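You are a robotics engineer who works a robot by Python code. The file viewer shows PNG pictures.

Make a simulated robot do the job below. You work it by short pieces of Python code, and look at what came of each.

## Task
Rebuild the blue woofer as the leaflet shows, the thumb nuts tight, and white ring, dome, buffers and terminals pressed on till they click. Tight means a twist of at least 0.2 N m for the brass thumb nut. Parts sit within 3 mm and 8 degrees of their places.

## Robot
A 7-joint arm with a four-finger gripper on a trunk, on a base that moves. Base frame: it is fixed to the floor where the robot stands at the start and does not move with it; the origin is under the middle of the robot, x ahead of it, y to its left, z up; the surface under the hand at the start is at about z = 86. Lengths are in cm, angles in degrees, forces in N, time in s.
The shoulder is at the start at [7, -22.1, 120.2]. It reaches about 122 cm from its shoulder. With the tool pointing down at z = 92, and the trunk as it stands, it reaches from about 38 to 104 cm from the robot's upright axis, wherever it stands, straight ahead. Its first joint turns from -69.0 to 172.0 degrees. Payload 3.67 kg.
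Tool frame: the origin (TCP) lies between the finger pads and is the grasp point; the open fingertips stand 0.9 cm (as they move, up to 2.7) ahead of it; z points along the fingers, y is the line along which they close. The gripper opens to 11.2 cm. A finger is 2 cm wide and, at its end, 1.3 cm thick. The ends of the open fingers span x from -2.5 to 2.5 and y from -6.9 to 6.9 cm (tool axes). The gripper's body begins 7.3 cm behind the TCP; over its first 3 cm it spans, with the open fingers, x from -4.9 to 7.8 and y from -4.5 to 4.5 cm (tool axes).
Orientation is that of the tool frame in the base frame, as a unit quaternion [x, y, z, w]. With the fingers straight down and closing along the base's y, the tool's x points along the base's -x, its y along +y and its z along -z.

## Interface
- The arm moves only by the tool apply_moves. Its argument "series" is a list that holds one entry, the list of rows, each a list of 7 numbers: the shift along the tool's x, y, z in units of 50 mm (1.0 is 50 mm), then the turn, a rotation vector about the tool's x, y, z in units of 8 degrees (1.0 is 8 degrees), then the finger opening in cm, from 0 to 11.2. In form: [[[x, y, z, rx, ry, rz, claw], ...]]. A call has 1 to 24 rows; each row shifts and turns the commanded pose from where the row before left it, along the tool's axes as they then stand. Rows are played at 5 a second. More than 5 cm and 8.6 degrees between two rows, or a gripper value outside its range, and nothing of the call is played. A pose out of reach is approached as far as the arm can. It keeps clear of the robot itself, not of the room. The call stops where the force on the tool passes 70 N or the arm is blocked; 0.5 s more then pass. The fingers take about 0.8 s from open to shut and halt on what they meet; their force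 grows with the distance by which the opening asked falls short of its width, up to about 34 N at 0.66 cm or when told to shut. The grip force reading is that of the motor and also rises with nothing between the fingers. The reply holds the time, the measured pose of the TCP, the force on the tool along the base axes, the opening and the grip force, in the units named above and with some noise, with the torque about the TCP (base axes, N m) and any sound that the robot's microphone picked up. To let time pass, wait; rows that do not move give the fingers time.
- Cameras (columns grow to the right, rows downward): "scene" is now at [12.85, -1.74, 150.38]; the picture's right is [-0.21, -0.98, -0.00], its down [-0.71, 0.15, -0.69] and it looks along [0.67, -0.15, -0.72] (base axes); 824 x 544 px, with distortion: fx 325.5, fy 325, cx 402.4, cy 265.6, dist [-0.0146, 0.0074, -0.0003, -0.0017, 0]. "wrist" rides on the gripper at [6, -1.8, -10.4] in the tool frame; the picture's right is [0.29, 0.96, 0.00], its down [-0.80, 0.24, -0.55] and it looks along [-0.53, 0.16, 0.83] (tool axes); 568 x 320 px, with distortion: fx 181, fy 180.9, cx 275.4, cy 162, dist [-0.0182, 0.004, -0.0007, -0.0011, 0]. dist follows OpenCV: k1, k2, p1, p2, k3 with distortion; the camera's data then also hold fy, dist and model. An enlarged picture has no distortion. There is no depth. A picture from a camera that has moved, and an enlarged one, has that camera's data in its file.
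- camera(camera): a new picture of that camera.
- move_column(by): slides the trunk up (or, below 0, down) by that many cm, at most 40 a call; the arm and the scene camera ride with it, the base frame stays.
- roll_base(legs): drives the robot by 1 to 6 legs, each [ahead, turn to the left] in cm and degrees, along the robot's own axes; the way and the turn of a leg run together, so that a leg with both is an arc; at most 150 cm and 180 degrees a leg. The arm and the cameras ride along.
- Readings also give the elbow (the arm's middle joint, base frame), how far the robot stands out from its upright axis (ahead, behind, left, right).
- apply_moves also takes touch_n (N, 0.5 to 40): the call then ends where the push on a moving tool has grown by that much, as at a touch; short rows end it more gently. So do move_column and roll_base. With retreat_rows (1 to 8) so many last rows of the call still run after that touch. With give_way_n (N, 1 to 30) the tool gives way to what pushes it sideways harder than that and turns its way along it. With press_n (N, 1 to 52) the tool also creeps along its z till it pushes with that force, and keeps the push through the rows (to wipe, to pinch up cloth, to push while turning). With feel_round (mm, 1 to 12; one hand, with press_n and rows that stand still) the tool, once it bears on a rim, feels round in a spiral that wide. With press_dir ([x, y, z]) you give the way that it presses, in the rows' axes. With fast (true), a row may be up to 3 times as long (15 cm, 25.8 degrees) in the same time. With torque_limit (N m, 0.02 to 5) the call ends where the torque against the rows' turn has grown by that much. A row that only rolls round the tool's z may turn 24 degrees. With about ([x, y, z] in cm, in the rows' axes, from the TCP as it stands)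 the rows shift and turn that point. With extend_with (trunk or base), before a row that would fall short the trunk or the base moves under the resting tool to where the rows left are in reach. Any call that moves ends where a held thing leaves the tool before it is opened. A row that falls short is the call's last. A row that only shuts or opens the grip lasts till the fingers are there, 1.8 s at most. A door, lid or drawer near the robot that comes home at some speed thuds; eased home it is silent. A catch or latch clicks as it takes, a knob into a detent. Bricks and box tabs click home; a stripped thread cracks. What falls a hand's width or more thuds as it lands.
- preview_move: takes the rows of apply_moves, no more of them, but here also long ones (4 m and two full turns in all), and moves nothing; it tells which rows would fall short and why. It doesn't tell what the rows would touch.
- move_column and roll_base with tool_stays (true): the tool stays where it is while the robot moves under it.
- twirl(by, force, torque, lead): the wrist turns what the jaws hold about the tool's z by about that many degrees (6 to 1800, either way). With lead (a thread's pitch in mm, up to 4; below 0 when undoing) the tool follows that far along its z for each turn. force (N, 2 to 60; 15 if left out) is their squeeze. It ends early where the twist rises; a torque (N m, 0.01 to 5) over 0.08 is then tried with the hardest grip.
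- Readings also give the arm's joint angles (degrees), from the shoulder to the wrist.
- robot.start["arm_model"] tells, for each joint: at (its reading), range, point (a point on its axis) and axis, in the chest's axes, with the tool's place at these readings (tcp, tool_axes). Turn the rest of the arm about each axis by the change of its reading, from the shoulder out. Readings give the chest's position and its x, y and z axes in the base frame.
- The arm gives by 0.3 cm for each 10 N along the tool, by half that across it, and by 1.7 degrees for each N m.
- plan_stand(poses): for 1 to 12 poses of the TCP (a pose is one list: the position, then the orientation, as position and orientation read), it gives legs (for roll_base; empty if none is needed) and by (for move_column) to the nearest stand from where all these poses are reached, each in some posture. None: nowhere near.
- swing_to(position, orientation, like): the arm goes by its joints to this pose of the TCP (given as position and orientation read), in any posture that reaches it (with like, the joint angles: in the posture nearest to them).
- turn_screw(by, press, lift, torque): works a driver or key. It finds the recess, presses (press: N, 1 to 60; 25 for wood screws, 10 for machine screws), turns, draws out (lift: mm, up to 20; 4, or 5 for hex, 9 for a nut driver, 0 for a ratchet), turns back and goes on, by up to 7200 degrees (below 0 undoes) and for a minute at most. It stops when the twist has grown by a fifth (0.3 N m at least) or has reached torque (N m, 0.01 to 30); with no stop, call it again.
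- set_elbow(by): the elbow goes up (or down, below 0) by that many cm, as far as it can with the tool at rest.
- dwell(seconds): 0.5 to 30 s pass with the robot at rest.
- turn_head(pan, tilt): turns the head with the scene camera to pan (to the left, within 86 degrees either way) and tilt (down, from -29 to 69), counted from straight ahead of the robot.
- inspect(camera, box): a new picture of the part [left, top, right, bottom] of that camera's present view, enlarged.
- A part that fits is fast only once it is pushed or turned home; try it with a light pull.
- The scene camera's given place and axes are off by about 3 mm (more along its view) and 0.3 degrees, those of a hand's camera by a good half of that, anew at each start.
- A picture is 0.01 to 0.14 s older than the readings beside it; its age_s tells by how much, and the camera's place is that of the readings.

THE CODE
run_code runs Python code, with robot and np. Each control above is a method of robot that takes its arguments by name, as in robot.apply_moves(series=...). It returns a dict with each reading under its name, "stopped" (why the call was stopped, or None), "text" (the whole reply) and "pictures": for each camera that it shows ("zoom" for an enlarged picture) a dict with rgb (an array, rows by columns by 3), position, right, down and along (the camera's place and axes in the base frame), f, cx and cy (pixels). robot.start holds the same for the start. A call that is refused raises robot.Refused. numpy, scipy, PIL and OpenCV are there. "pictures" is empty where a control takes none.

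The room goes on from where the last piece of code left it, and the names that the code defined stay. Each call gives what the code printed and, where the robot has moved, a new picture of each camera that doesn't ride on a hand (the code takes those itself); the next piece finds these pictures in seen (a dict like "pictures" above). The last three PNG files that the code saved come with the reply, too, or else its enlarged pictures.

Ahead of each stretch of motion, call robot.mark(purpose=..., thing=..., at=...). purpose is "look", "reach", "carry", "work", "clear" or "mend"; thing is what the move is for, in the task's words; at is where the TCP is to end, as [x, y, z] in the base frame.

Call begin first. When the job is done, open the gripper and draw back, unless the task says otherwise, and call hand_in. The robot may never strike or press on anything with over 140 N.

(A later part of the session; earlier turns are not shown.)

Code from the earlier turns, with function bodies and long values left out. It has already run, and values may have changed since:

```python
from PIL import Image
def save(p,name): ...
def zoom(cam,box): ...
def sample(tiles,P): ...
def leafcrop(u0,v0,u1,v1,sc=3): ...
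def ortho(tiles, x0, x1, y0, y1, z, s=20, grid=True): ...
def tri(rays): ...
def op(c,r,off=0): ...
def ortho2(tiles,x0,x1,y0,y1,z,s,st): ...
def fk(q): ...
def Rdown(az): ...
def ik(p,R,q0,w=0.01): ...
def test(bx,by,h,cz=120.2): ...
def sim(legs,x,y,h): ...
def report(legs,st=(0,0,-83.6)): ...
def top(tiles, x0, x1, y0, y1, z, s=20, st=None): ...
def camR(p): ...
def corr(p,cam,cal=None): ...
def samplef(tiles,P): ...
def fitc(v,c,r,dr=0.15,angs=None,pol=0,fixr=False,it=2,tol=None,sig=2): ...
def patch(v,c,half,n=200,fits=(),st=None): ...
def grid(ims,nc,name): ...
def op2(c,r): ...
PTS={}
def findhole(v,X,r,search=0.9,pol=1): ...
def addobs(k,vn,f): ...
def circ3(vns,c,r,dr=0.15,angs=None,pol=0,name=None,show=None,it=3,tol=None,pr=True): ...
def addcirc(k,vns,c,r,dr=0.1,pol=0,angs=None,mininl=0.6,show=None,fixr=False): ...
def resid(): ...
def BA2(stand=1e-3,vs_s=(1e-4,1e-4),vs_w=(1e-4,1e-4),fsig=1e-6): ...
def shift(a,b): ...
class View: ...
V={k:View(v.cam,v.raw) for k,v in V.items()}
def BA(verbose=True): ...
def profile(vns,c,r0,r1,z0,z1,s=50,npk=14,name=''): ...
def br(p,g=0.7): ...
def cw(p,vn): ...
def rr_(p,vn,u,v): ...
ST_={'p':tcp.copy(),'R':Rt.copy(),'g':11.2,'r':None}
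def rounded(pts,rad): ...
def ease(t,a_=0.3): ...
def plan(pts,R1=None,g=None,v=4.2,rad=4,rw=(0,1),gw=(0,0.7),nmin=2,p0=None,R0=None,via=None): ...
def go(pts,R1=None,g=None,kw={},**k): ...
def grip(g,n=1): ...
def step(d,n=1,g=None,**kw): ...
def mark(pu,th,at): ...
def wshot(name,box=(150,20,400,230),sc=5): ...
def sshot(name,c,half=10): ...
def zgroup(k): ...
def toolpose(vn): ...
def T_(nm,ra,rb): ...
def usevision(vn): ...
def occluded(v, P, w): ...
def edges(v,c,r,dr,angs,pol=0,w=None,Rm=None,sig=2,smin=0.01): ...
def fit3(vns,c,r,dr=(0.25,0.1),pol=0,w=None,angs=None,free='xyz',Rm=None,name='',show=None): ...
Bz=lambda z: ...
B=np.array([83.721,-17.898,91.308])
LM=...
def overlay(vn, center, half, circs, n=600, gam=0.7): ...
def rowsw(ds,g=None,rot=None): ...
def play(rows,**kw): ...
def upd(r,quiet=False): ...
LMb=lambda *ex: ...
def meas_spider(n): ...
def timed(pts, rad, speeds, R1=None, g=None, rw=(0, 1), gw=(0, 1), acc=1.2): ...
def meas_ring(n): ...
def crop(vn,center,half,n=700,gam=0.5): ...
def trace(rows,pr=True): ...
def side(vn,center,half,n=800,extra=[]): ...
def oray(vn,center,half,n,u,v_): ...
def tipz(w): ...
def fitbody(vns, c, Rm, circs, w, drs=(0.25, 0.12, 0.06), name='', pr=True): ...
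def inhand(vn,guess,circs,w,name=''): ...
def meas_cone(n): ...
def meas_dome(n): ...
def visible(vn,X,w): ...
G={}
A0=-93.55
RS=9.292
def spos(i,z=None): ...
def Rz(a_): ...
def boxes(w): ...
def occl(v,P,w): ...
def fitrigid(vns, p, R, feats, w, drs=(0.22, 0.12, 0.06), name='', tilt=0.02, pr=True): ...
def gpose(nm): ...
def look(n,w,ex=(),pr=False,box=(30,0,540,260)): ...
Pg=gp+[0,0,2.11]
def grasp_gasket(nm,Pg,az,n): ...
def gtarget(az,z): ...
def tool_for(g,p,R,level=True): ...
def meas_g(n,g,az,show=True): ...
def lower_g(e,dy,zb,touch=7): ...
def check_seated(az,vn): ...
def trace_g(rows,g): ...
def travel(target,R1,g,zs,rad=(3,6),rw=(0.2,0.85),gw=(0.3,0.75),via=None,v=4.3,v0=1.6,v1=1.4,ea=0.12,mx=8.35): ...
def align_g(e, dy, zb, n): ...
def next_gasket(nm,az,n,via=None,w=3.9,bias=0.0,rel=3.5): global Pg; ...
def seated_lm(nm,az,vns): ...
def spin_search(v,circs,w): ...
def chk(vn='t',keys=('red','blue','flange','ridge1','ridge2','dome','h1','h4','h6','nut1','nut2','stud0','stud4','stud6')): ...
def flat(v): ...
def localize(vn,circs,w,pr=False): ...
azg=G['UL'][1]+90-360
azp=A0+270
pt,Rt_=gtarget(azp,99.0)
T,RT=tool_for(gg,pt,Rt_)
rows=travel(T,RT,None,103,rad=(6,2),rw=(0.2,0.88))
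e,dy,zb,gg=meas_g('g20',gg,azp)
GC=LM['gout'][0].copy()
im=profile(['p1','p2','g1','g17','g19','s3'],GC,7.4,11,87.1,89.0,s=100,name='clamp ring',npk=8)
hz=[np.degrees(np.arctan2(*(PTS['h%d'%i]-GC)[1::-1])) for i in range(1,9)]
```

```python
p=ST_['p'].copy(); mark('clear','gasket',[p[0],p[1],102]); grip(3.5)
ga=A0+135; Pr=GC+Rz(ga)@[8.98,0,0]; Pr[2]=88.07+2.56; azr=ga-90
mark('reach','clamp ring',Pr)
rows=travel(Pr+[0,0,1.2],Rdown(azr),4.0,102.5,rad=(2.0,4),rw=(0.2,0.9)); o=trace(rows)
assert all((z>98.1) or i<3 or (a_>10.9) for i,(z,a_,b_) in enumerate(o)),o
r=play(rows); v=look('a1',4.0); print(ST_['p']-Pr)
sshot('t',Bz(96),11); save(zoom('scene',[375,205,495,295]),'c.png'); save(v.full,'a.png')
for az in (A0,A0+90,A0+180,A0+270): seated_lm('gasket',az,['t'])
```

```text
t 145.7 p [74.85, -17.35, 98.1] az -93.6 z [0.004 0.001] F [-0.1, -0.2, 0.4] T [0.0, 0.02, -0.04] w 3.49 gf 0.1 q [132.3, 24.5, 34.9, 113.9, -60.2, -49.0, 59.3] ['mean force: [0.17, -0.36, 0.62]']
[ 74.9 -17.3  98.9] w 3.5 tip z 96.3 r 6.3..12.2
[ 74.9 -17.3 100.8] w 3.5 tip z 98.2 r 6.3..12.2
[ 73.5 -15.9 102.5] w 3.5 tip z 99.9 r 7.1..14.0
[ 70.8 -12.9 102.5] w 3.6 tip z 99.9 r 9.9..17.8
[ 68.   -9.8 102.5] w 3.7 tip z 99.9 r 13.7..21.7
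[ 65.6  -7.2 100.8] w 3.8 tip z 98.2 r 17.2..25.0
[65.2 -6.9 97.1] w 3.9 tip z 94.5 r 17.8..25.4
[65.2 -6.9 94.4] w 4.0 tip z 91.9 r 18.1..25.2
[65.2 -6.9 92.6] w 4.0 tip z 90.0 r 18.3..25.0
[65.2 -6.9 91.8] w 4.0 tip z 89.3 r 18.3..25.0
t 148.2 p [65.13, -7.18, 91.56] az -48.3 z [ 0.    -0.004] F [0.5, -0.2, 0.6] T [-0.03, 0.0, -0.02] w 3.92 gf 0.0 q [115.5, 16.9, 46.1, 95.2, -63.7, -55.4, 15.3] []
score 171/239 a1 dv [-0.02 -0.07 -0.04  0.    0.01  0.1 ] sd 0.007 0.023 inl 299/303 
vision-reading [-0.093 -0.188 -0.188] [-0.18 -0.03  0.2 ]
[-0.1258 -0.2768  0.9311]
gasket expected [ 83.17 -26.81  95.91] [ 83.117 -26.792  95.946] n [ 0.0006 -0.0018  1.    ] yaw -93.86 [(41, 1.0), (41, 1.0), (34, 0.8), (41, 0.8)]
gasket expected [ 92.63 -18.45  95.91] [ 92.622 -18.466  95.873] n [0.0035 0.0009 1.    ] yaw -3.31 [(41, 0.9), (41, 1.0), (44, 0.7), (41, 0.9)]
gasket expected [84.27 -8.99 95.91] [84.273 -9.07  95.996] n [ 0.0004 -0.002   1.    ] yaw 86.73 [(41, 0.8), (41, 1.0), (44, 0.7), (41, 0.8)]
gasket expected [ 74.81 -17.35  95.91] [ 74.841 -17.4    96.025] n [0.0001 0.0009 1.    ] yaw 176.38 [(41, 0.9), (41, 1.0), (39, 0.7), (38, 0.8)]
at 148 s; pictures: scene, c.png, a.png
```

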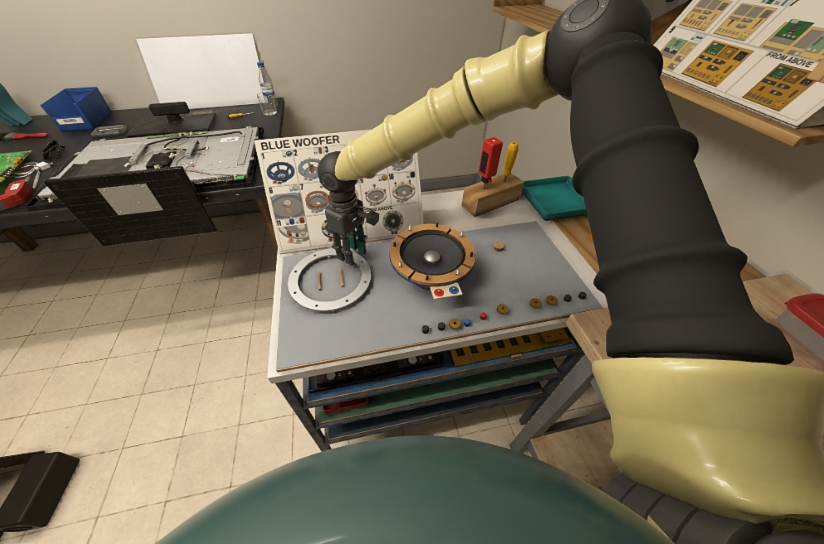

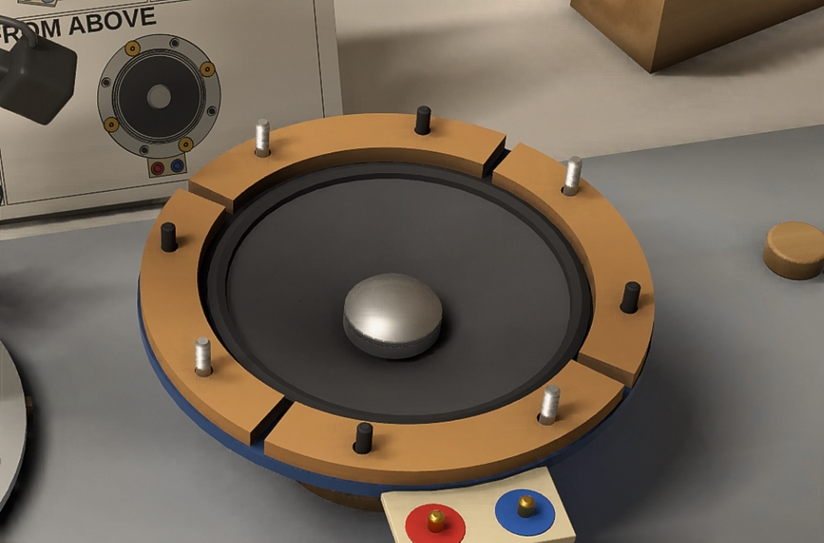

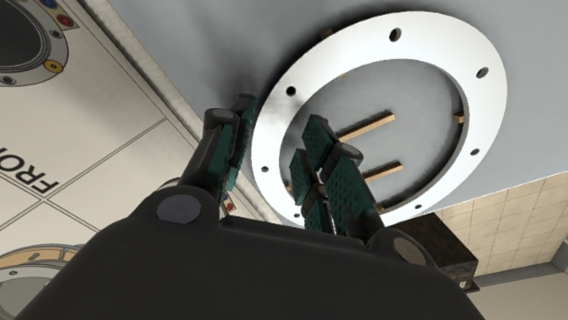

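```python
r=go([Pr+[0,0,0.5],Pr],Rdown(azr),3.5,v=0.55,rad=0.3,gw=(0.4,1))
look('a2',3.5); d=Pr-ST_['p']; print(-d)
r=play(rowsw([0.8*d if np.linalg.norm(d)>0.1 else [0,0,0]],g=3.15)+[[0,0,0,0,0,0,1.9]]*2)
CL=[(Rz(22.5+45*i)@[RS,0,0],0.347,1,np.arange(0,360,10),1) for i in range(8)]+[(np.zeros(3),7.98,0,np.arange(0,360,4),0.6),(np.zeros(3),10.394,0,np.arange(0,360,4),0.6)]
look('a3',2.8); p_,R_=ST_['p'],ST_['R']; sshot('a3s',GC,11)
p1,R1=fitrigid(['a3','a3s'],GC,Rz(A0),CL,2.8,name='clamp'); ga_=(R_.T@(p1-p_),R_.T@R1); print(ga_[0],ga_[1][:,2])
save(zoom('wrist',[200,0,520,230]),'a.png')
```

```text
t 149.2 p [65.2, -6.83, 90.62] az -48.3 z [-0.006  0.007] F [-0.2, -0.6, -0.4] T [-0.04, -0.03, 0.0] w 3.53 gf 0.1 q [115.0, 16.9, 45.6, 95.0, -64.3, -54.2, 15.3] []
score 162/232 a2 dv [-0.07 -0.09 -0.09  0.01  0.03  0.03] sd 0.007 0.023 inl 294/295 
vision-reading [0.1   0.079 0.078] [0.2  0.21 0.18]
[0.0883 0.0952 0.0747]
t 150.1 p [65.11, -6.86, 90.71] az -48.3 z [-0.005  0.009] F [0.8, 0.5, 1.8] T [-0.23, -0.05, -0.03] w 2.81 gf 28.2 q [115.0, 16.8, 45.6, 95.0, -64.3, -54.1, 15.3] ['mean force: [1.34, -0.51, 0.43]']
score 149/222 a3 dv [ 0.11 -0.01 -0.08  0.02 -0.05  0.14] sd 0.007 0.024 inl 280/281 
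vision-reading [-0.002 -0.066  0.024] [-0.08  0.02 -0.03]
clamp [ 58.55  -12.795  88.671] n [-0.0016  0.0006  1.    ] yaw -93.53 [(36, 0.8), (36, 0.7), (36, 0.4), (35, 0.4), (36, 1.0), (36, 1.0), (57, 0.8), (52, 0.4), (36, 0.9), (36, 1.0), (36, 0.7), (36, 1.0), (36, 1.0), (36, 0.9), (36, 0.9), (78, 0.9), (77, 0.9)]
[-0.0336  8.8738  2.0251] [-0.009   0.0016 -1.    ]
at 150 s; pictures: scene, a.png
```

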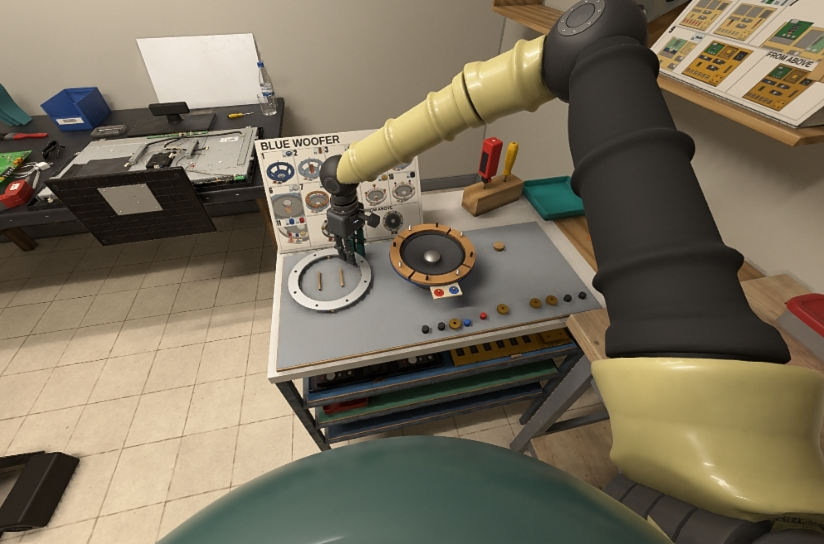

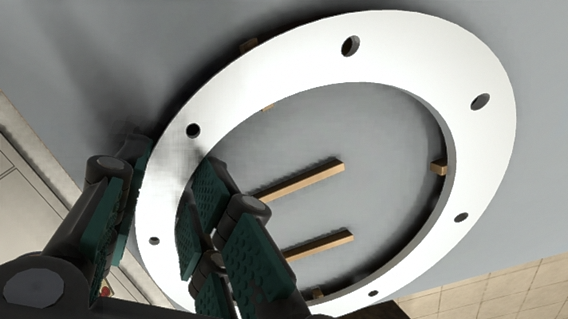

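```python
for k in ['gin','gout']+['h%d'%i for i in range(1,9)]: LM.pop(k)
LM['flange']=(Bz(95.106),10.371,0)
T,RT=tool_for(ga_,Bz(98.9),Rz(A0),level=False)
mark('carry','clamp ring',T-[0,0,2.45])
r=go([ST_['p']+[0,0,2.0]],None,v=0.9)
v=wshot('a4',(150,0,540,260),4); p_,R_=toolpose('a4')
p1,R1=fitrigid(['a4'],p_+R_@ga_[0],R_@ga_[1],CL,2.8,drs=(0.3,0.2,0.12,0.06),name='clamp'); gb_=(R_.T@(p1-p_),R_.T@R1); print(gb_[0],gb_[1][:,2])
save(zoom('scene',[275,215,400,320]),'a.png')
```

```text
t 151.2 p [65.1, -6.72, 92.54] az -48.4 z [-0.003  0.003] F [0.1, 0.1, -1.1] T [0.11, -0.13, 0.0] w 2.81 gf 28.3 q [116.2, 17.1, 46.5, 95.1, -63.3, -55.8, 15.0] []
clamp [ 58.485 -12.841  90.464] n [-0.0032  0.0024  1.    ] yaw -93.54 [(36, 1.0), (36, 0.9), (36, 0.9), (36, 1.0), (36, 1.0), (36, 1.0), (58, 1.0), (52, 1.0)]
[-0.0316  8.9239  2.0576] [-0.0071  0.0008 -1.    ]
at 151 s; pictures: scene, a.png
```

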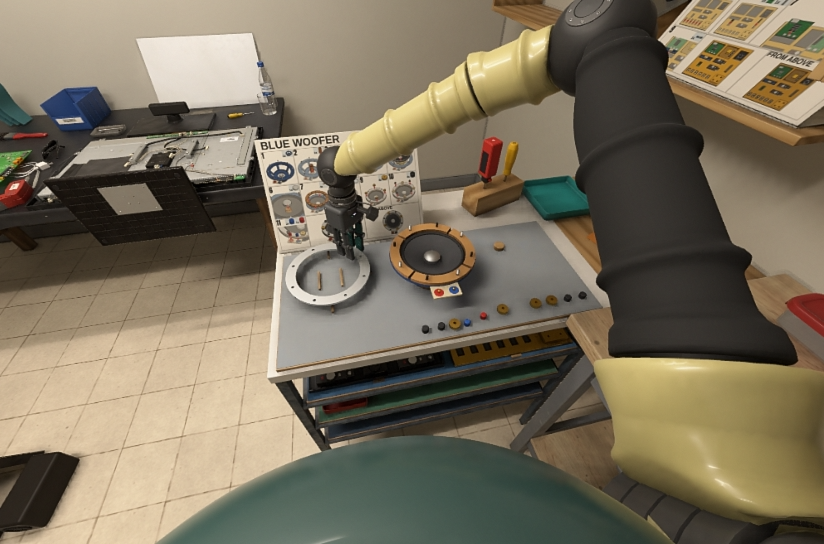

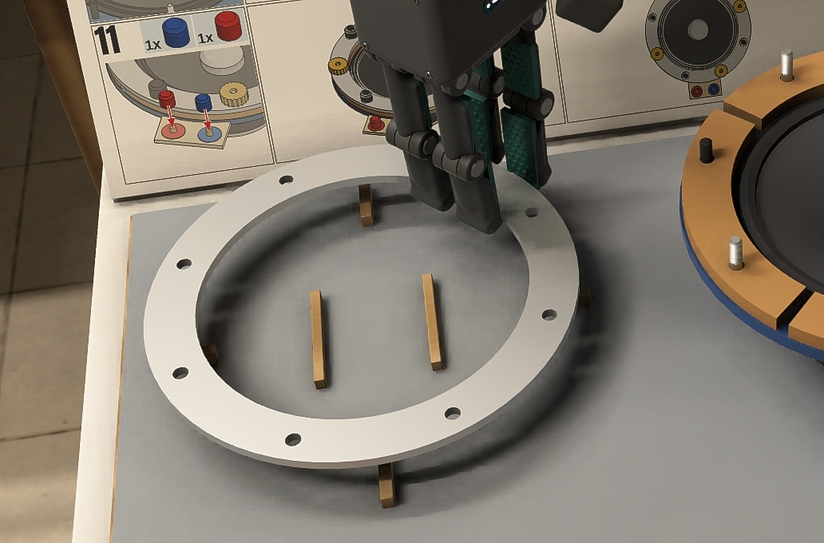

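```python
T,RT=tool_for(gb_,Bz(98.75),Rz(A0),level=False)
rows=travel(T,RT,None,102.6,rad=(4.5,1.8),v=3.6,v0=2); print(len(rows))
r=play(rows)
def meas_clamp(n,show=True):
    global gb_
    look(n,2.8,ex=('ridge1','ridge2')); p_,R_=ST_['p'],ST_['R']; sshot(n+'s',Bz(97.5),12)
    p1,R1=fitrigid([n],p_+R_@gb_[0],R_@gb_[1],CL,2.8,drs=(0.12,0.06),name='wrist only',pr=False); print('wrist only',(p1-B).round(3),R1[:,2].round(4),'%.2f'%(np.degrees(np.arctan2(R1[1,0],R1[0,0]))-A0))
    p2,R2=fitrigid([n,n+'s'],p1,R1,CL,2.8,drs=(0.12,0.06),name='both'); dy=np.degrees(np.arctan2(R2[1,0],R2[0,0]))-A0
    print('err',(p2-B).round(3),'yaw %.2f'%dy,'bottom %.2f'%(p2[2]-0.5))
    if show: save(zoom('scene',[375,200,500,295]),'b.png'); save(zoom('wrist',[200,0,540,230]),'a.png')
    return p2,R2,dy
p2,R2,dy=meas_clamp('a5')
```

```text
13
t 154.2 p [90.58, -12.15, 100.78] az -48.4 z [-0.003  0.003] F [0.3, -0.1, -1.8] T [0.13, -0.09, 0.02] w 2.81 gf 28.3 q [128.7, 42.8, 39.6, 106.0, -67.1, -63.4, 0.5] []
score 26/291 a5 dv [-0.03  0.01 -0.04 -0.08  0.02 -0.02] sd 0.012 0.033 inl 127/195 
vision-reading [ 0.19  -0.042 -0.078] [-0.11 -0.05  0.04]
wrist only [ 0.237 -0.087  7.351] [-0.0018  0.0034  1.    ] 0.03
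both [ 83.959 -17.999  98.661] n [-0.0028  0.0028  1.    ] yaw -93.53 [(36, 0.8), (36, 0.8), (36, 0.9), (36, 1.0), (36, 0.9), (36, 1.0), (58, 1.0), (52, 0.9), (36, 0.9), (36, 0.9), (36, 0.8), (7, 1.0), (36, 0.8), (36, 0.9), (36, 1.0), (36, 1.0), (79, 1.0), (79, 0.9)]
err [ 0.238 -0.101  7.353] yaw 0.02 bottom 98.16
at 154 s; pictures: scene, b.png, a.png
```

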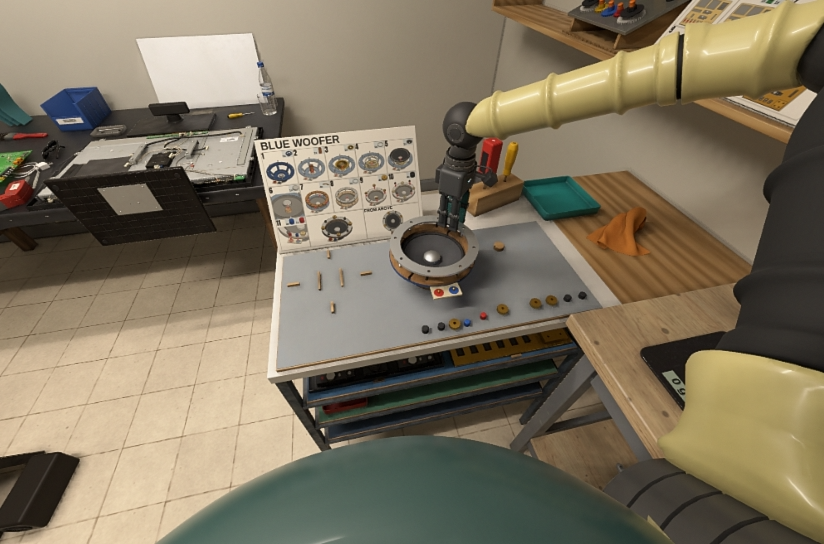

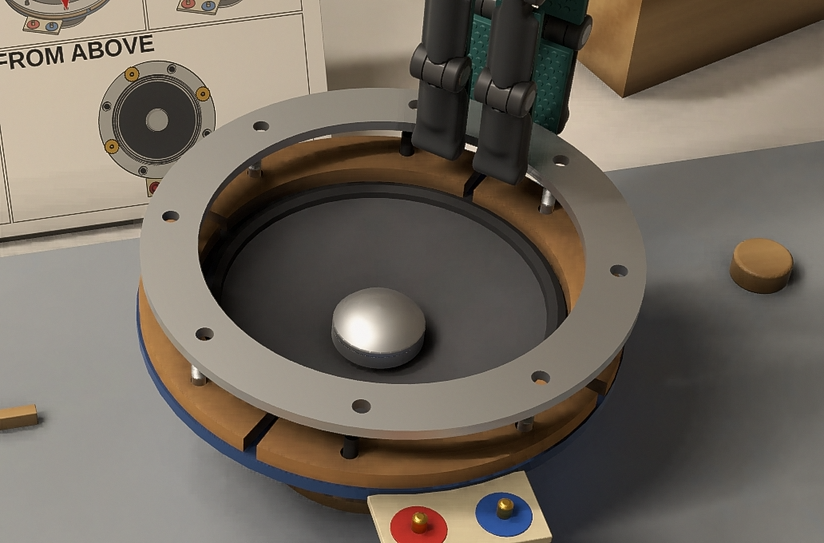

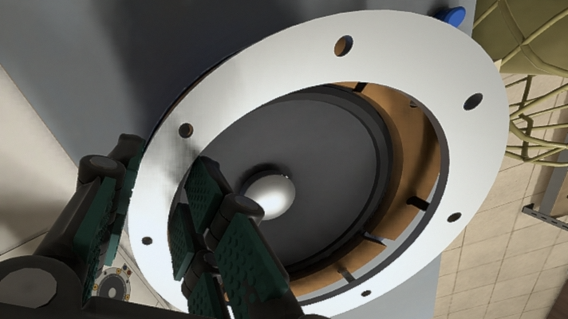

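```python
def meas_clamp(n,guess,show=False):
    sshot(n+'s',Bz(97.5),12)
    p2,R2=fitrigid([n+'s'],guess[0],guess[1],CL,2.8,drs=(0.2,0.12,0.06),name='scene'); dy=np.degrees(np.arctan2(R2[1,0],R2[0,0]))-A0
    print('err',(p2-B).round(3),'yaw %.2f'%dy,'bottom %.2f'%(p2[2]-0.5))
    if show: save(zoom('scene',[375,200,500,295]),'b.png')
    return p2,R2,dy
p2,R2,dy=meas_clamp('a5',(p2,R2))
d=np.r_[-(p2-B)[:2]*0.85,-0.22]; r=play(rowsw([d*0.6,d*0.4]))
p2,R2,dy=meas_clamp('a6',(p2+d,R2),True)
```

```text
scene [ 83.964 -17.999  98.658] n [-0.004   0.0028  1.    ] yaw -93.57 [(36, 0.9), (36, 0.9), (36, 0.8), (7, 1.0), (36, 0.8), (36, 0.9), (36, 1.0), (36, 1.0), (79, 1.0), (79, 0.9)]
err [ 0.243 -0.101  7.35 ] yaw -0.02 bottom 98.16
t 154.7 p [90.4, -12.03, 100.53] az -48.4 z [-0.003  0.003] F [0.2, 0.2, -1.8] T [0.12, -0.11, 0.02] w 2.81 gf 28.2 q [128.5, 42.4, 39.6, 105.9, -67.1, -63.2, 0.6] []
scene [ 83.684 -17.861  98.422] n [-0.0048  0.003   1.    ] yaw -93.54 [(36, 0.9), (36, 1.0), (36, 0.8), (10, 1.0), (36, 0.8), (36, 0.9), (36, 1.0), (36, 1.0), (79, 1.0), (80, 0.9)]
err [-0.037  0.037  7.114] yaw 0.01 bottom 97.92
at 155 s; pictures: scene, b.png
```

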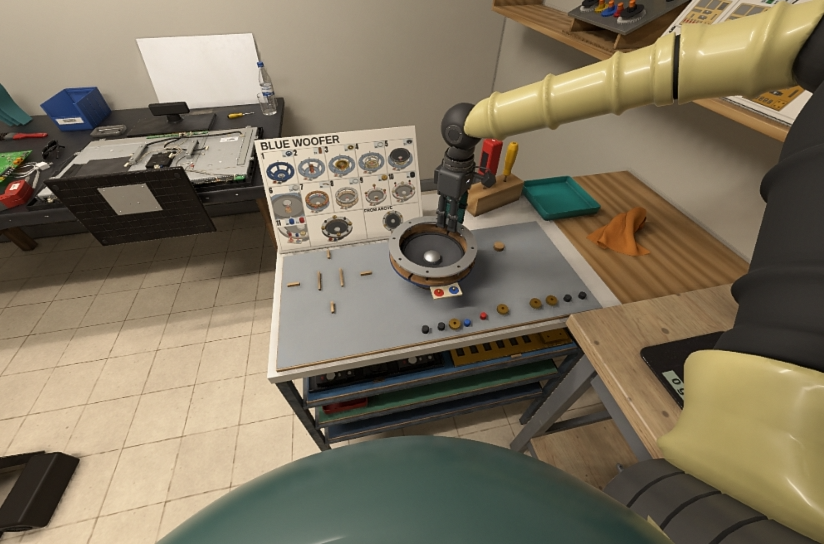

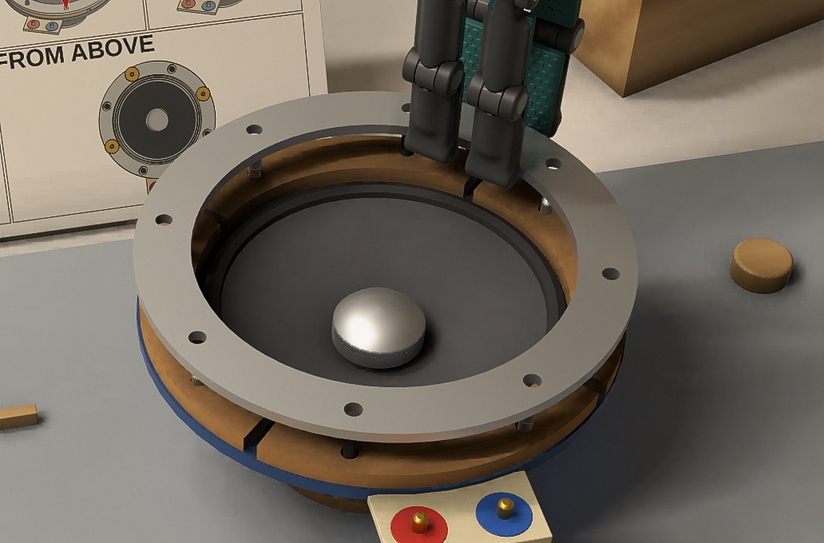

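```python
ds=[[0.02,-0.025,-0.17]]+[[0,0,-0.18]]*6+[[0,0,-0.25]]*2+[[0,0,-0.13]]*5
r=play(rowsw(ds),touch_n=7)
dz=ST_['p'][2]-100.5
p2,R2,dy=meas_clamp('a7',(Bz(98.42+dz),R2),True)
```

```text
t 156.3 p [90.38, -11.78, 100.13] az -48.2 z [-0.005  0.004] F [1.5, -1.1, -0.6] T [0.11, 0.0, 0.04] w 2.81 gf 28.6 q [128.2, 42.2, 39.4, 105.7, -67.0, -62.6, 0.5] ["stopped in row 6: the force on the tool changed by as much as was asked; the commanded pose now lies on the row's line, as far along as the tool got"]
scene [ 83.633 -17.748  98.067] n [-0.0017  0.0013  1.    ] yaw -93.51 [(36, 1.0), (36, 1.0), (36, 0.8), (8, 1.0), (36, 0.8), (36, 0.9), (36, 0.9), (36, 1.0), (80, 1.0), (79, 0.9)]
err [-0.088  0.15   6.759] yaw 0.04 bottom 97.57
at 156 s; pictures: scene, b.png
```

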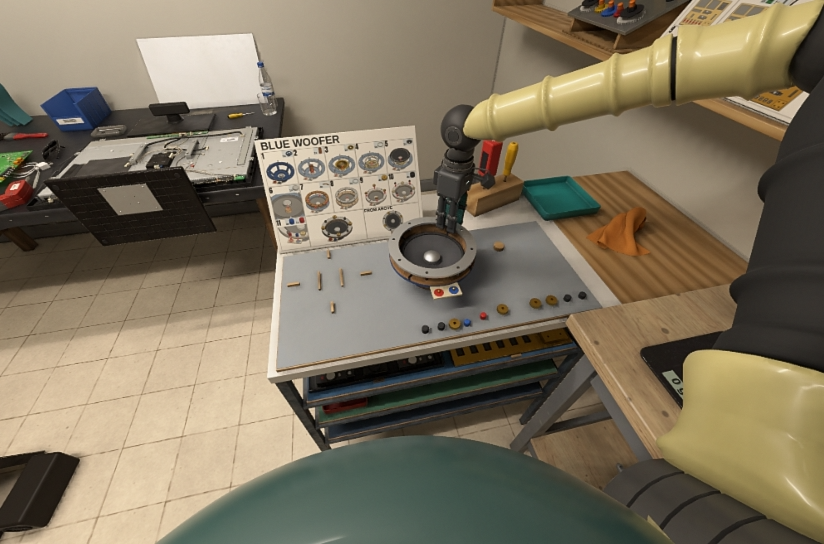

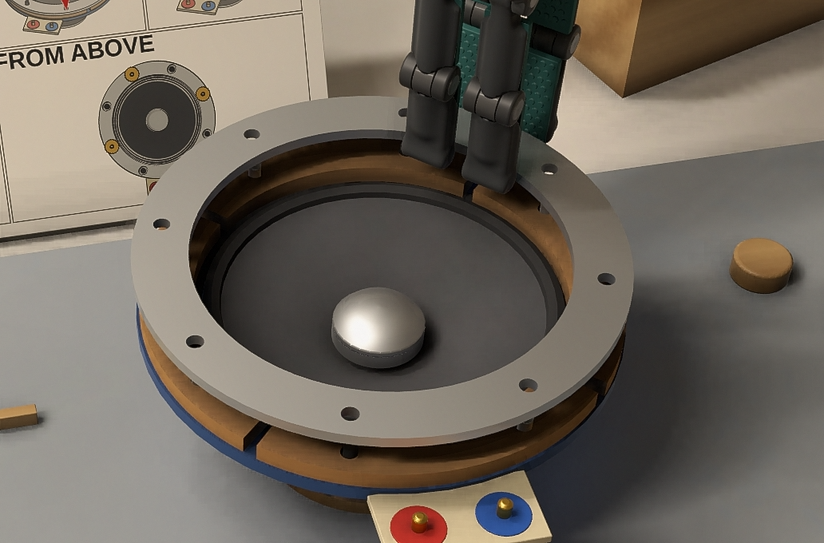

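```python
d=np.r_[-(p2-B)[:2]*0.8,0.0]; r=play(rowsw([d]))
p2,R2,dy=meas_clamp('a8',(p2+d,R2))
if np.linalg.norm((p2-B)[:2])<0.1:
    z0=ST_['p'][2]; e_=-(p2-B)[:2]*0.5
    r=play(rowsw([[e_[0],e_[1],-0.12]]+[[0,0,-0.18]]*5+[[0,0,-0.25]]+[[0,0,-0.13]]*5),touch_n=9)
    p2,R2,dy=meas_clamp('a9',(Bz(p2[2]+ST_['p'][2]-z0),R2),True)
```

```text
t 156.6 p [90.38, -11.78, 100.13] az -48.2 z [-0.005  0.004] F [1.9, -1.5, -0.1] T [0.16, -0.02, 0.08] w 2.81 gf 28.4 q [128.2, 42.3, 39.4, 105.7, -67.0, -62.7, 0.5] []
scene [ 83.633 -17.747  98.067] n [-0.0013  0.0018  1.    ] yaw -93.49 [(36, 1.0), (36, 1.0), (36, 0.8), (11, 1.0), (36, 0.8), (36, 0.9), (36, 0.9), (36, 1.0), (79, 1.0), (79, 0.9)]
err [-0.088  0.151  6.759] yaw 0.06 bottom 97.57
at 157 s; pictures: scene, 1598_zoom.png, 1599_zoom.png, 1600_zoom.png
```

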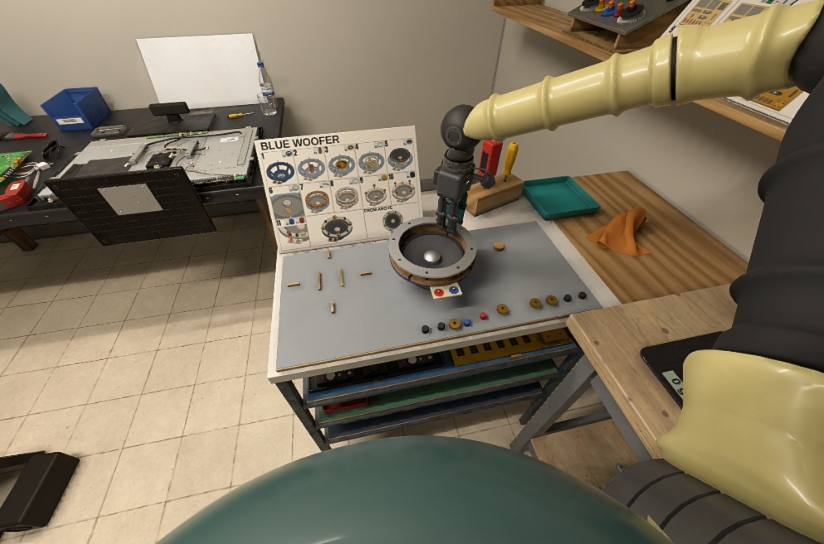

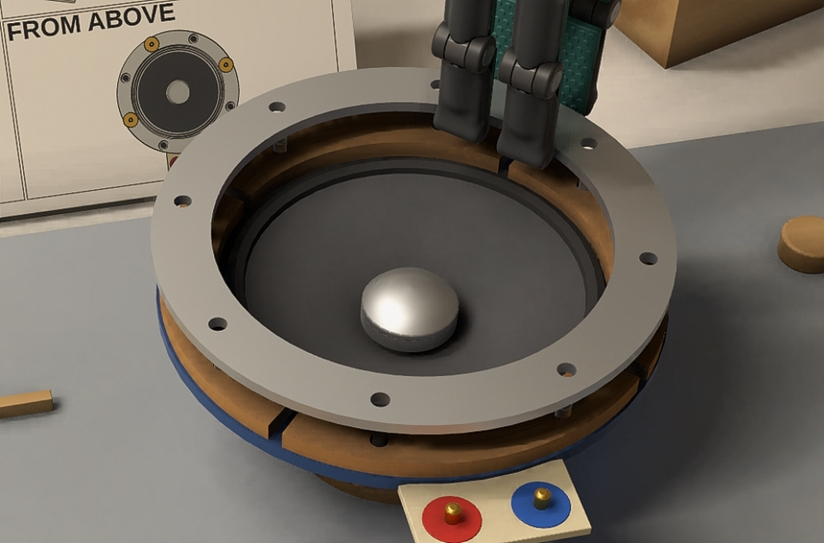

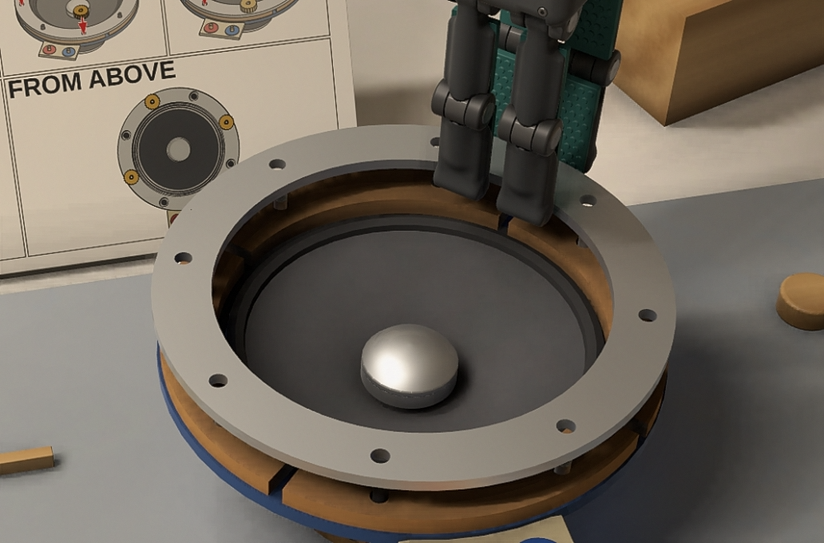

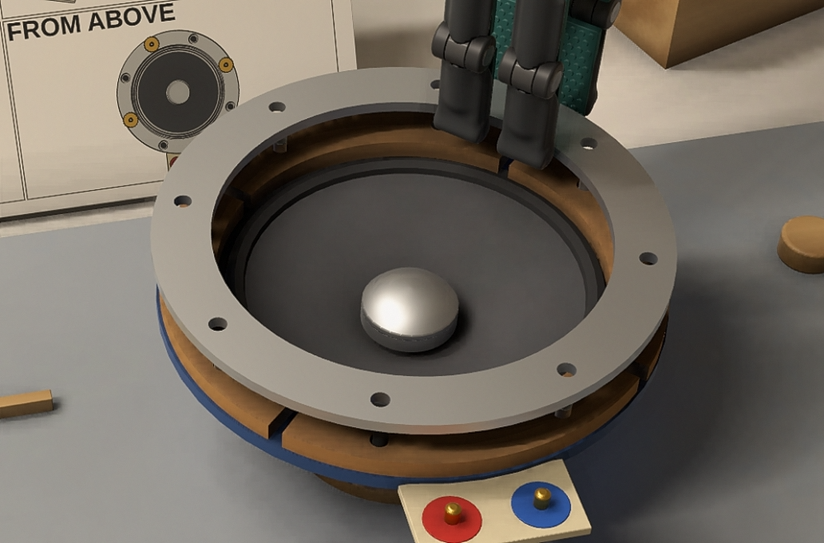

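```python
for i in range(2):
    upd(robot.dwell(seconds=0.6)); p2,R2,dy=meas_clamp('a8',(p2,R2),True)
```

```text
t 157.2 p [90.38, -11.78, 100.13] az -48.2 z [-0.005  0.004] F [1.2, -0.7, -1.5] T [0.11, 0.0, 0.02] w 2.81 gf 28.5 q [128.2, 42.3, 39.4, 105.7, -67.0, -62.6, 0.5] ['mean force: [1.29, -0.51, -0.44]']
scene [ 83.631 -17.743  98.066] n [-0.0012  0.0017  1.    ] yaw -93.49 [(36, 1.0), (36, 1.0), (36, 0.8), (9, 1.0), (36, 0.8), (36, 0.9), (36, 1.0), (36, 1.0), (79, 1.0), (80, 0.9)]
err [-0.09   0.155  6.758] yaw 0.06 bottom 97.57
t 157.8 p [90.38, -11.78, 100.13] az -48.2 z [-0.006  0.005] F [0.9, -0.5, -1.3] T [0.13, -0.05, 0.0] w 2.81 gf 28.7 q [128.2, 42.3, 39.4, 105.7, -67.0, -62.6, 0.5] ['mean force: [1.31, -0.86, -0.42]']
scene [ 83.631 -17.741  98.065] n [-0.0009  0.0015  1.    ] yaw -93.49 [(36, 1.0), (36, 1.0), (36, 0.8), (9, 1.0), (36, 0.8), (36, 0.9), (36, 1.0), (36, 1.0), (79, 1.0), (79, 0.9)]
err [-0.09   0.157  6.757] yaw 0.06 bottom 97.56
at 158 s; pictures: scene, b.png
```

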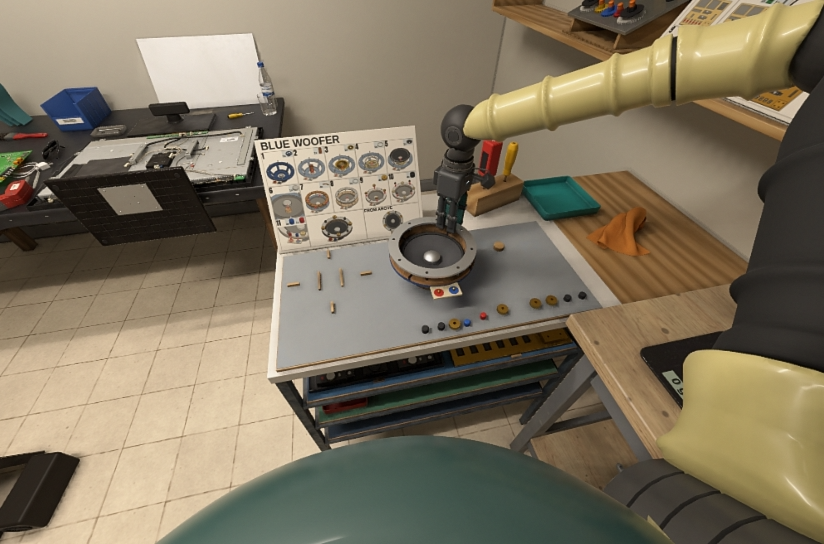

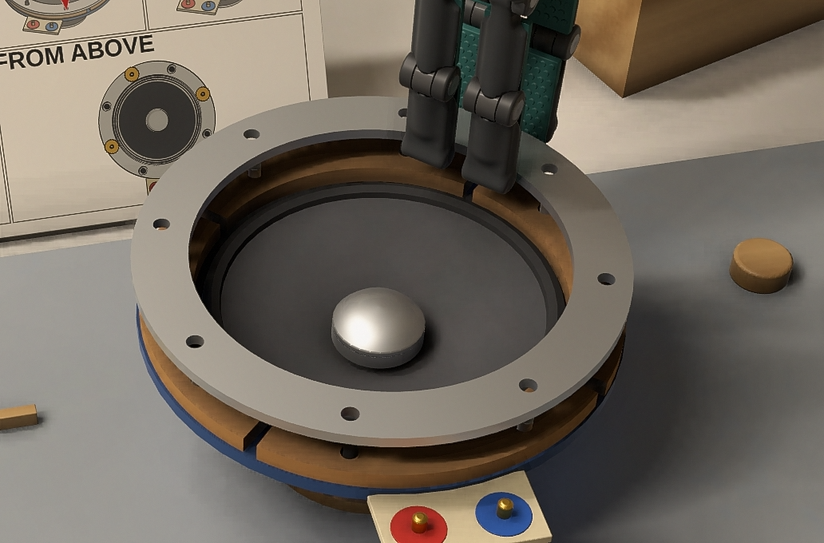

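```python
d=np.array([0.07,-0.12,0.0]); r=play(rowsw([d*0.5,d*0.5,d*0]))
p2,R2,dy=meas_clamp('a8',(p2+d*0.7,R2),True)
```

```text
t 158.5 p [90.35, -12.19, 100.26] az -48.3 z [-0.     0.004] F [-0.4, 0.2, -1.4] T [0.08, -0.12, 0.0] w 2.81 gf 28.4 q [128.4, 42.3, 39.2, 106.1, -67.2, -62.6, 0.7] []
scene [ 83.671 -17.965  97.976] n [-0.0041  0.0025  1.    ] yaw -93.54 [(36, 1.0), (36, 1.0), (36, 0.8), (8, 1.0), (36, 1.0), (36, 1.0), (36, 1.0), (36, 1.0), (80, 1.0), (80, 0.9)]
err [-0.05  -0.067  6.668] yaw 0.01 bottom 97.48
at 159 s; pictures: scene, b.png
```

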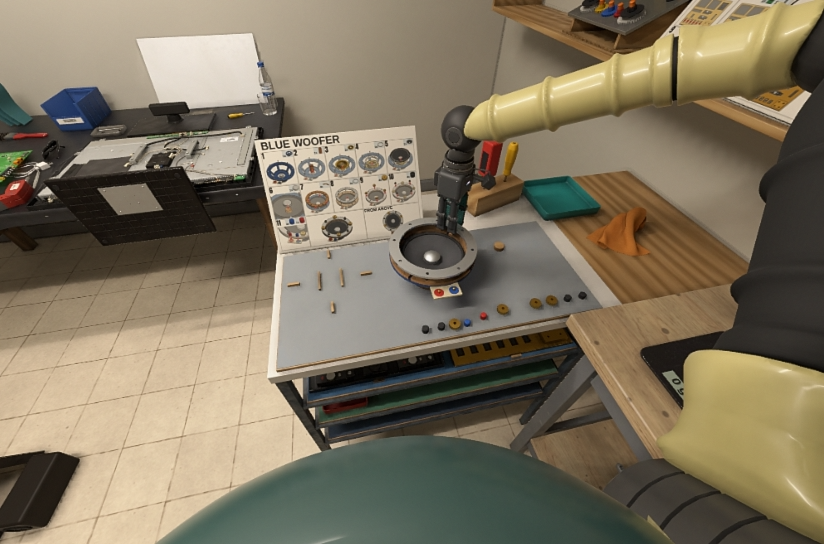

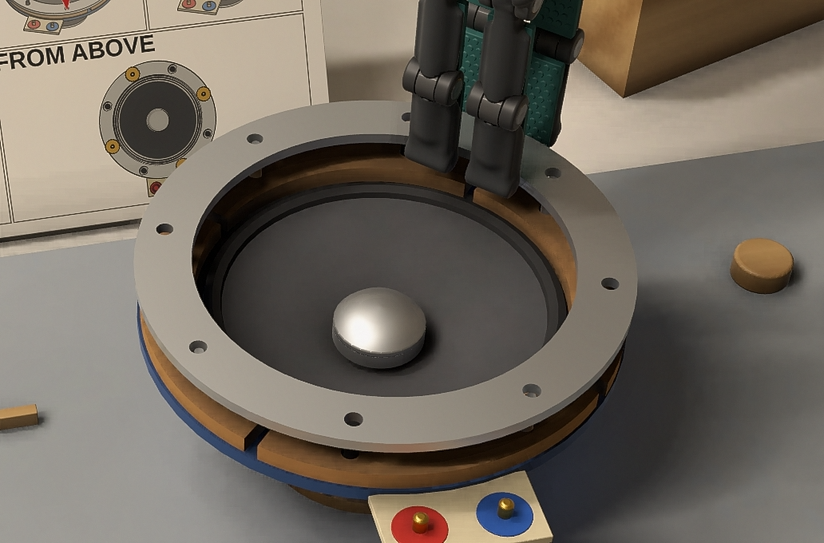

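```python
z0=ST_['p'][2]
r=play(rowsw([[0.04,0.01,-0.14]]+[[0,0,-0.18]]*4+[[0,0,-0.25]]*2+[[0,0,-0.13]]*5),touch_n=9)
p2,R2,dy=meas_clamp('a9',(Bz(p2[2]+ST_['p'][2]-z0),R2),True)
```

```text
t 161.5 p [90.33, -12.24, 98.47] az -48.3 z [-0.005  0.004] F [1.6, 1.2, -0.3] T [0.13, -0.02, -0.05] w 2.81 gf 28.0 q [127.5, 42.0, 38.4, 106.2, -67.8, -60.9, 1.1] ["stopped in row 12: the force on the tool changed by as much as was asked; the commanded pose now lies on the row's line, as far along as the tool got"]
scene [ 83.643 -17.966  96.408] n [0.0002 0.001  1.    ] yaw -93.63 [(30, 0.7), (32, 0.8), (27, 0.6), (10, 0.8), (28, 0.9), (31, 0.8), (30, 0.7), (34, 0.8), (79, 1.0), (78, 0.9)]
err [-0.078 -0.068  5.1  ] yaw -0.08 bottom 95.91
at 162 s; pictures: scene, b.png
```

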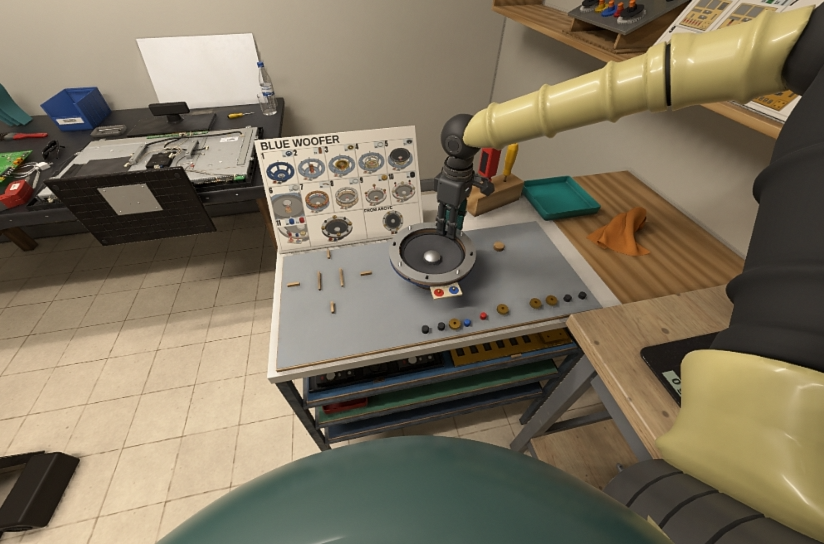

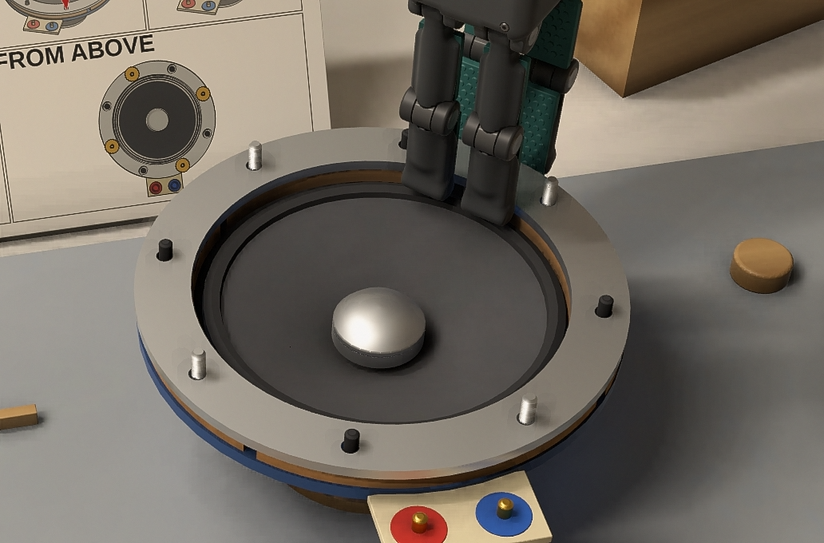

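```python
CLP=(p2.copy(),R2.copy())
n2=PTS['nut2']; n3=PTS['nut3']; n1=PTS['nut1']
ims=[overlay('r2',n3-[0,0,0.6],2.2,[],450),overlay('r2',PTS['nut4']-[0,0,0.6],2.2,[],450),overlay('c1',n1-[0,0,0.6],2.2,[],450),overlay('s0',n2-[0,0,0.6],2.2,[],450)]
ims+=[overlay('r3',spos(2)-[0,0,1],1.5,[],450),overlay('g16',spos(0)-[0,0,0.8],1.5,[],450),overlay('p5',spos(6)-[0,0,1.2],1.5,[],450),overlay('r2',PTS['buf3']-[0,0,0.6],1.5,[],450)]
grid(ims,4,'a.png')
profile(['r1','r2','d1','s3'],n3,0.2,1.8,87.0,88.9,s=100,name='nut',npk=8)
profile(['r1','r2','d1','s3'],PTS['buf3'],0.3,1.2,87.0,88.9,s=100,name='buf',npk=6)
# brightness along the stud's side facing the camera
import matplotlib
```

```text
nut [(0.32, 88.64, 0.32), (0.33, 88.61, 0.32), (0.9, 87.04, 0.19), (1.01, 87.0, 0.19), (1.25, 87.39, 0.19), (1.25, 88.61, 0.28), (1.29, 87.45, 0.19), (1.3, 87.78, 0.21)]
buf [(0.56, 88.61, 0.28), (0.77, 88.44, 0.31), (0.82, 87.3, 0.24), (0.84, 87.41, 0.23), (0.85, 88.26, 0.25), (1.02, 88.03, 0.19)]
Traceback (most recent call last):
  File "code99", line 10, in <module>
    import matplotlib
ModuleNotFoundError: No module named 'matplotlib'
at 162 s; pictures: a.png
```

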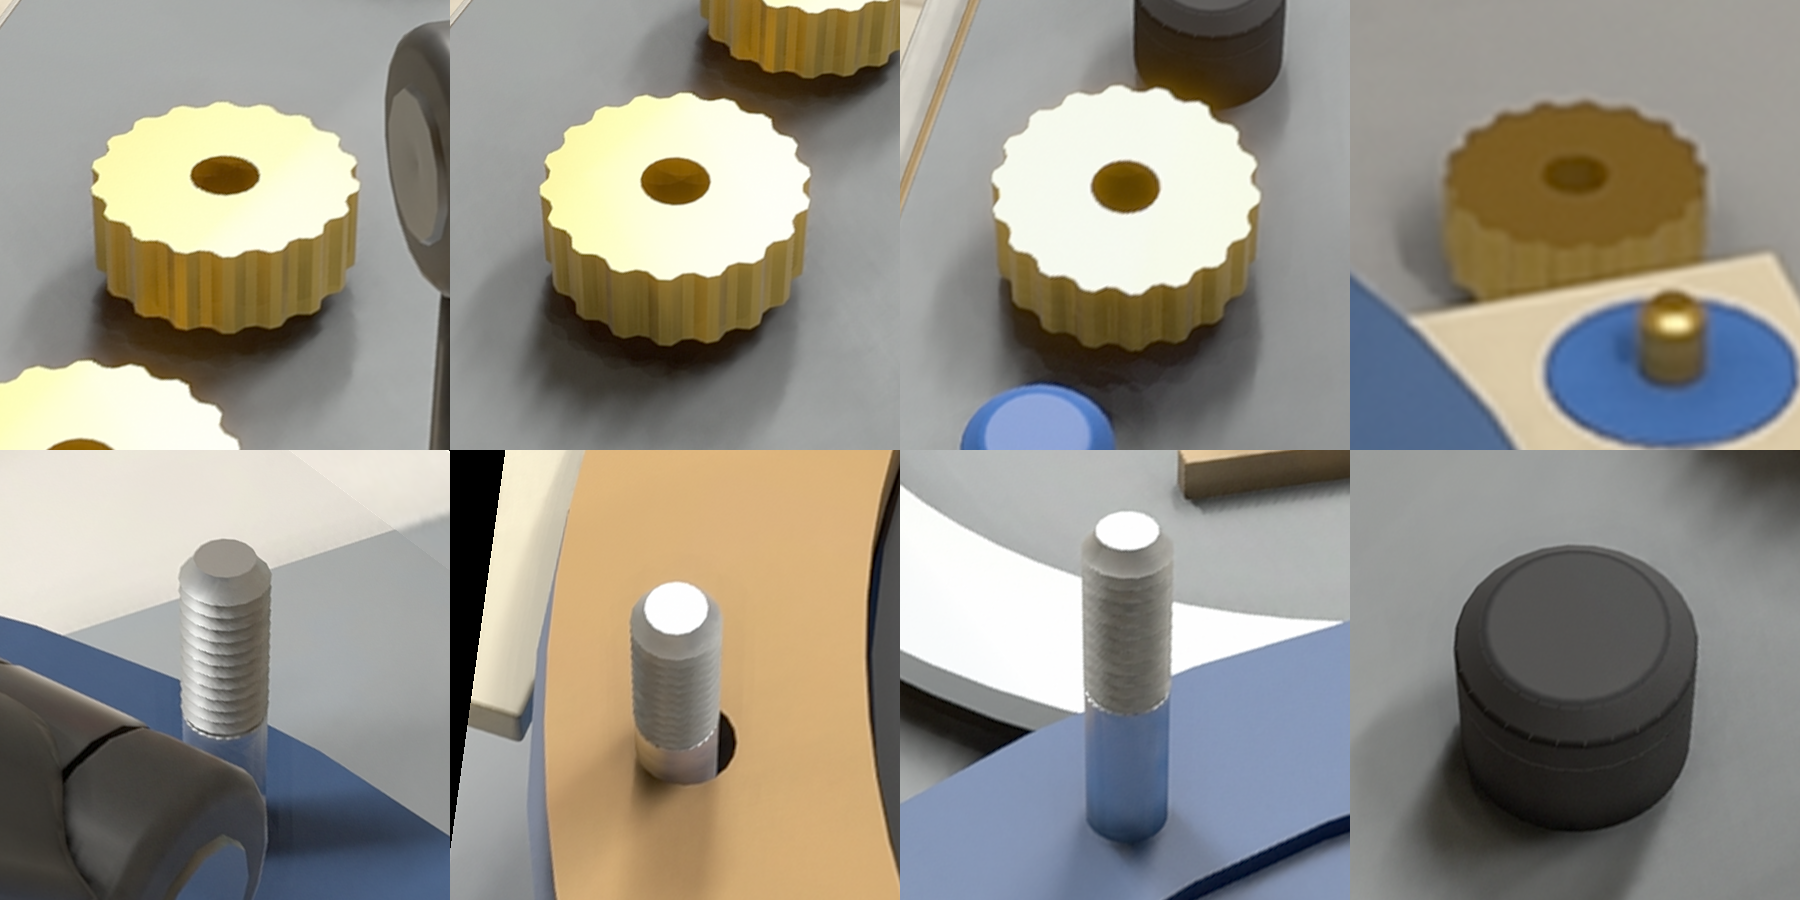

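```python
p=ST_['p'].copy(); ST_['p']=CLP[0]-ST_['R']@gb_[0]; print(p,ST_['p'])
mark('clear','clamp ring',[p[0],p[1],102]); grip(3.5)
LM.pop('flange'); 
def go_small(k,az,w,zt_,n,thing,zs=102.8,via=None,rw=(0.2,0.88)):
    global Pg
    Pg=np.array([PTS[k][0],PTS[k][1],zt_+tipz(w)]); mark('reach',thing,Pg)
    rows=travel(Pg+[0,0,1.4],Rdown(az),w,zs,rad=(2.2,6),rw=rw,via=via); o=trace(rows,False)
    assert all((z>98.2) or i<3 or (a_>11.5) for i,(z,a_,b_) in enumerate(o)),o
    play(rows); v=look(n,w); print('off',ST_['p']-Pg); return v
v=go_small('nut2',-75,3.6,87.85,'n1','thumb nut')
sshot('t',Bz(96),12); save(zoom('scene',[375,205,495,295]),'c.png'); save(v.full,'a.png')
CLP=fitrigid(['t'],*CLP,CL[8:],None,drs=(0.1,0.06),tilt=0.002,name='clamp')
LM['cin']=(CLP[0],7.98,0); LM['cout']=(CLP[0],10.394,0)
Image.fromarray(top(V['g8'].t,77,89,-36,-26,94.88,70,1)).save('b.png')
```

```text
[ 90.33 -12.24  98.47] [ 90.3373 -12.0632  98.4594]
t 162.3 p [90.29, -12.25, 98.35] az -48.3 z [-0.006  0.005] F [0.3, -1.4, 0.6] T [0.0, -0.03, 0.06] w 3.54 gf 0.1 q [127.5, 42.0, 38.4, 106.3, -67.8, -60.8, 1.1] ['mean force: [0.37, 0.42, -0.02]']
t 164.8 p [96.55, -33.15, 97.54] az -70.5 z [-0.002  0.001] F [0.2, -0.4, -0.5] T [-0.01, 0.01, -0.01] w 3.54 gf 0.0 q [147.2, 61.5, 21.8, 133.0, -81.2, -63.7, 31.6] ['the forearm leant on something, up to 22 N', 'stops so far: 1', 'stopped in row 11: the arm was blocked; the commanded pose is now the measured one']
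score 48/68 n1 dv [ 0.05 -0.03  0.06  0.    0.02  0.01] sd 0.032 0.090 inl 72/72 
vision-reading [-0.111 -0.046 -0.012] [0.02 0.08 0.02]
off [0.1749 0.2905 7.1275]
clamp [ 83.687 -17.958  96.37 ] n [0.0006 0.     1.    ] yaw -93.63 [(90, 1.0), (88, 0.9)]
at 165 s; pictures: scene, c.png, a.png, b.png
```

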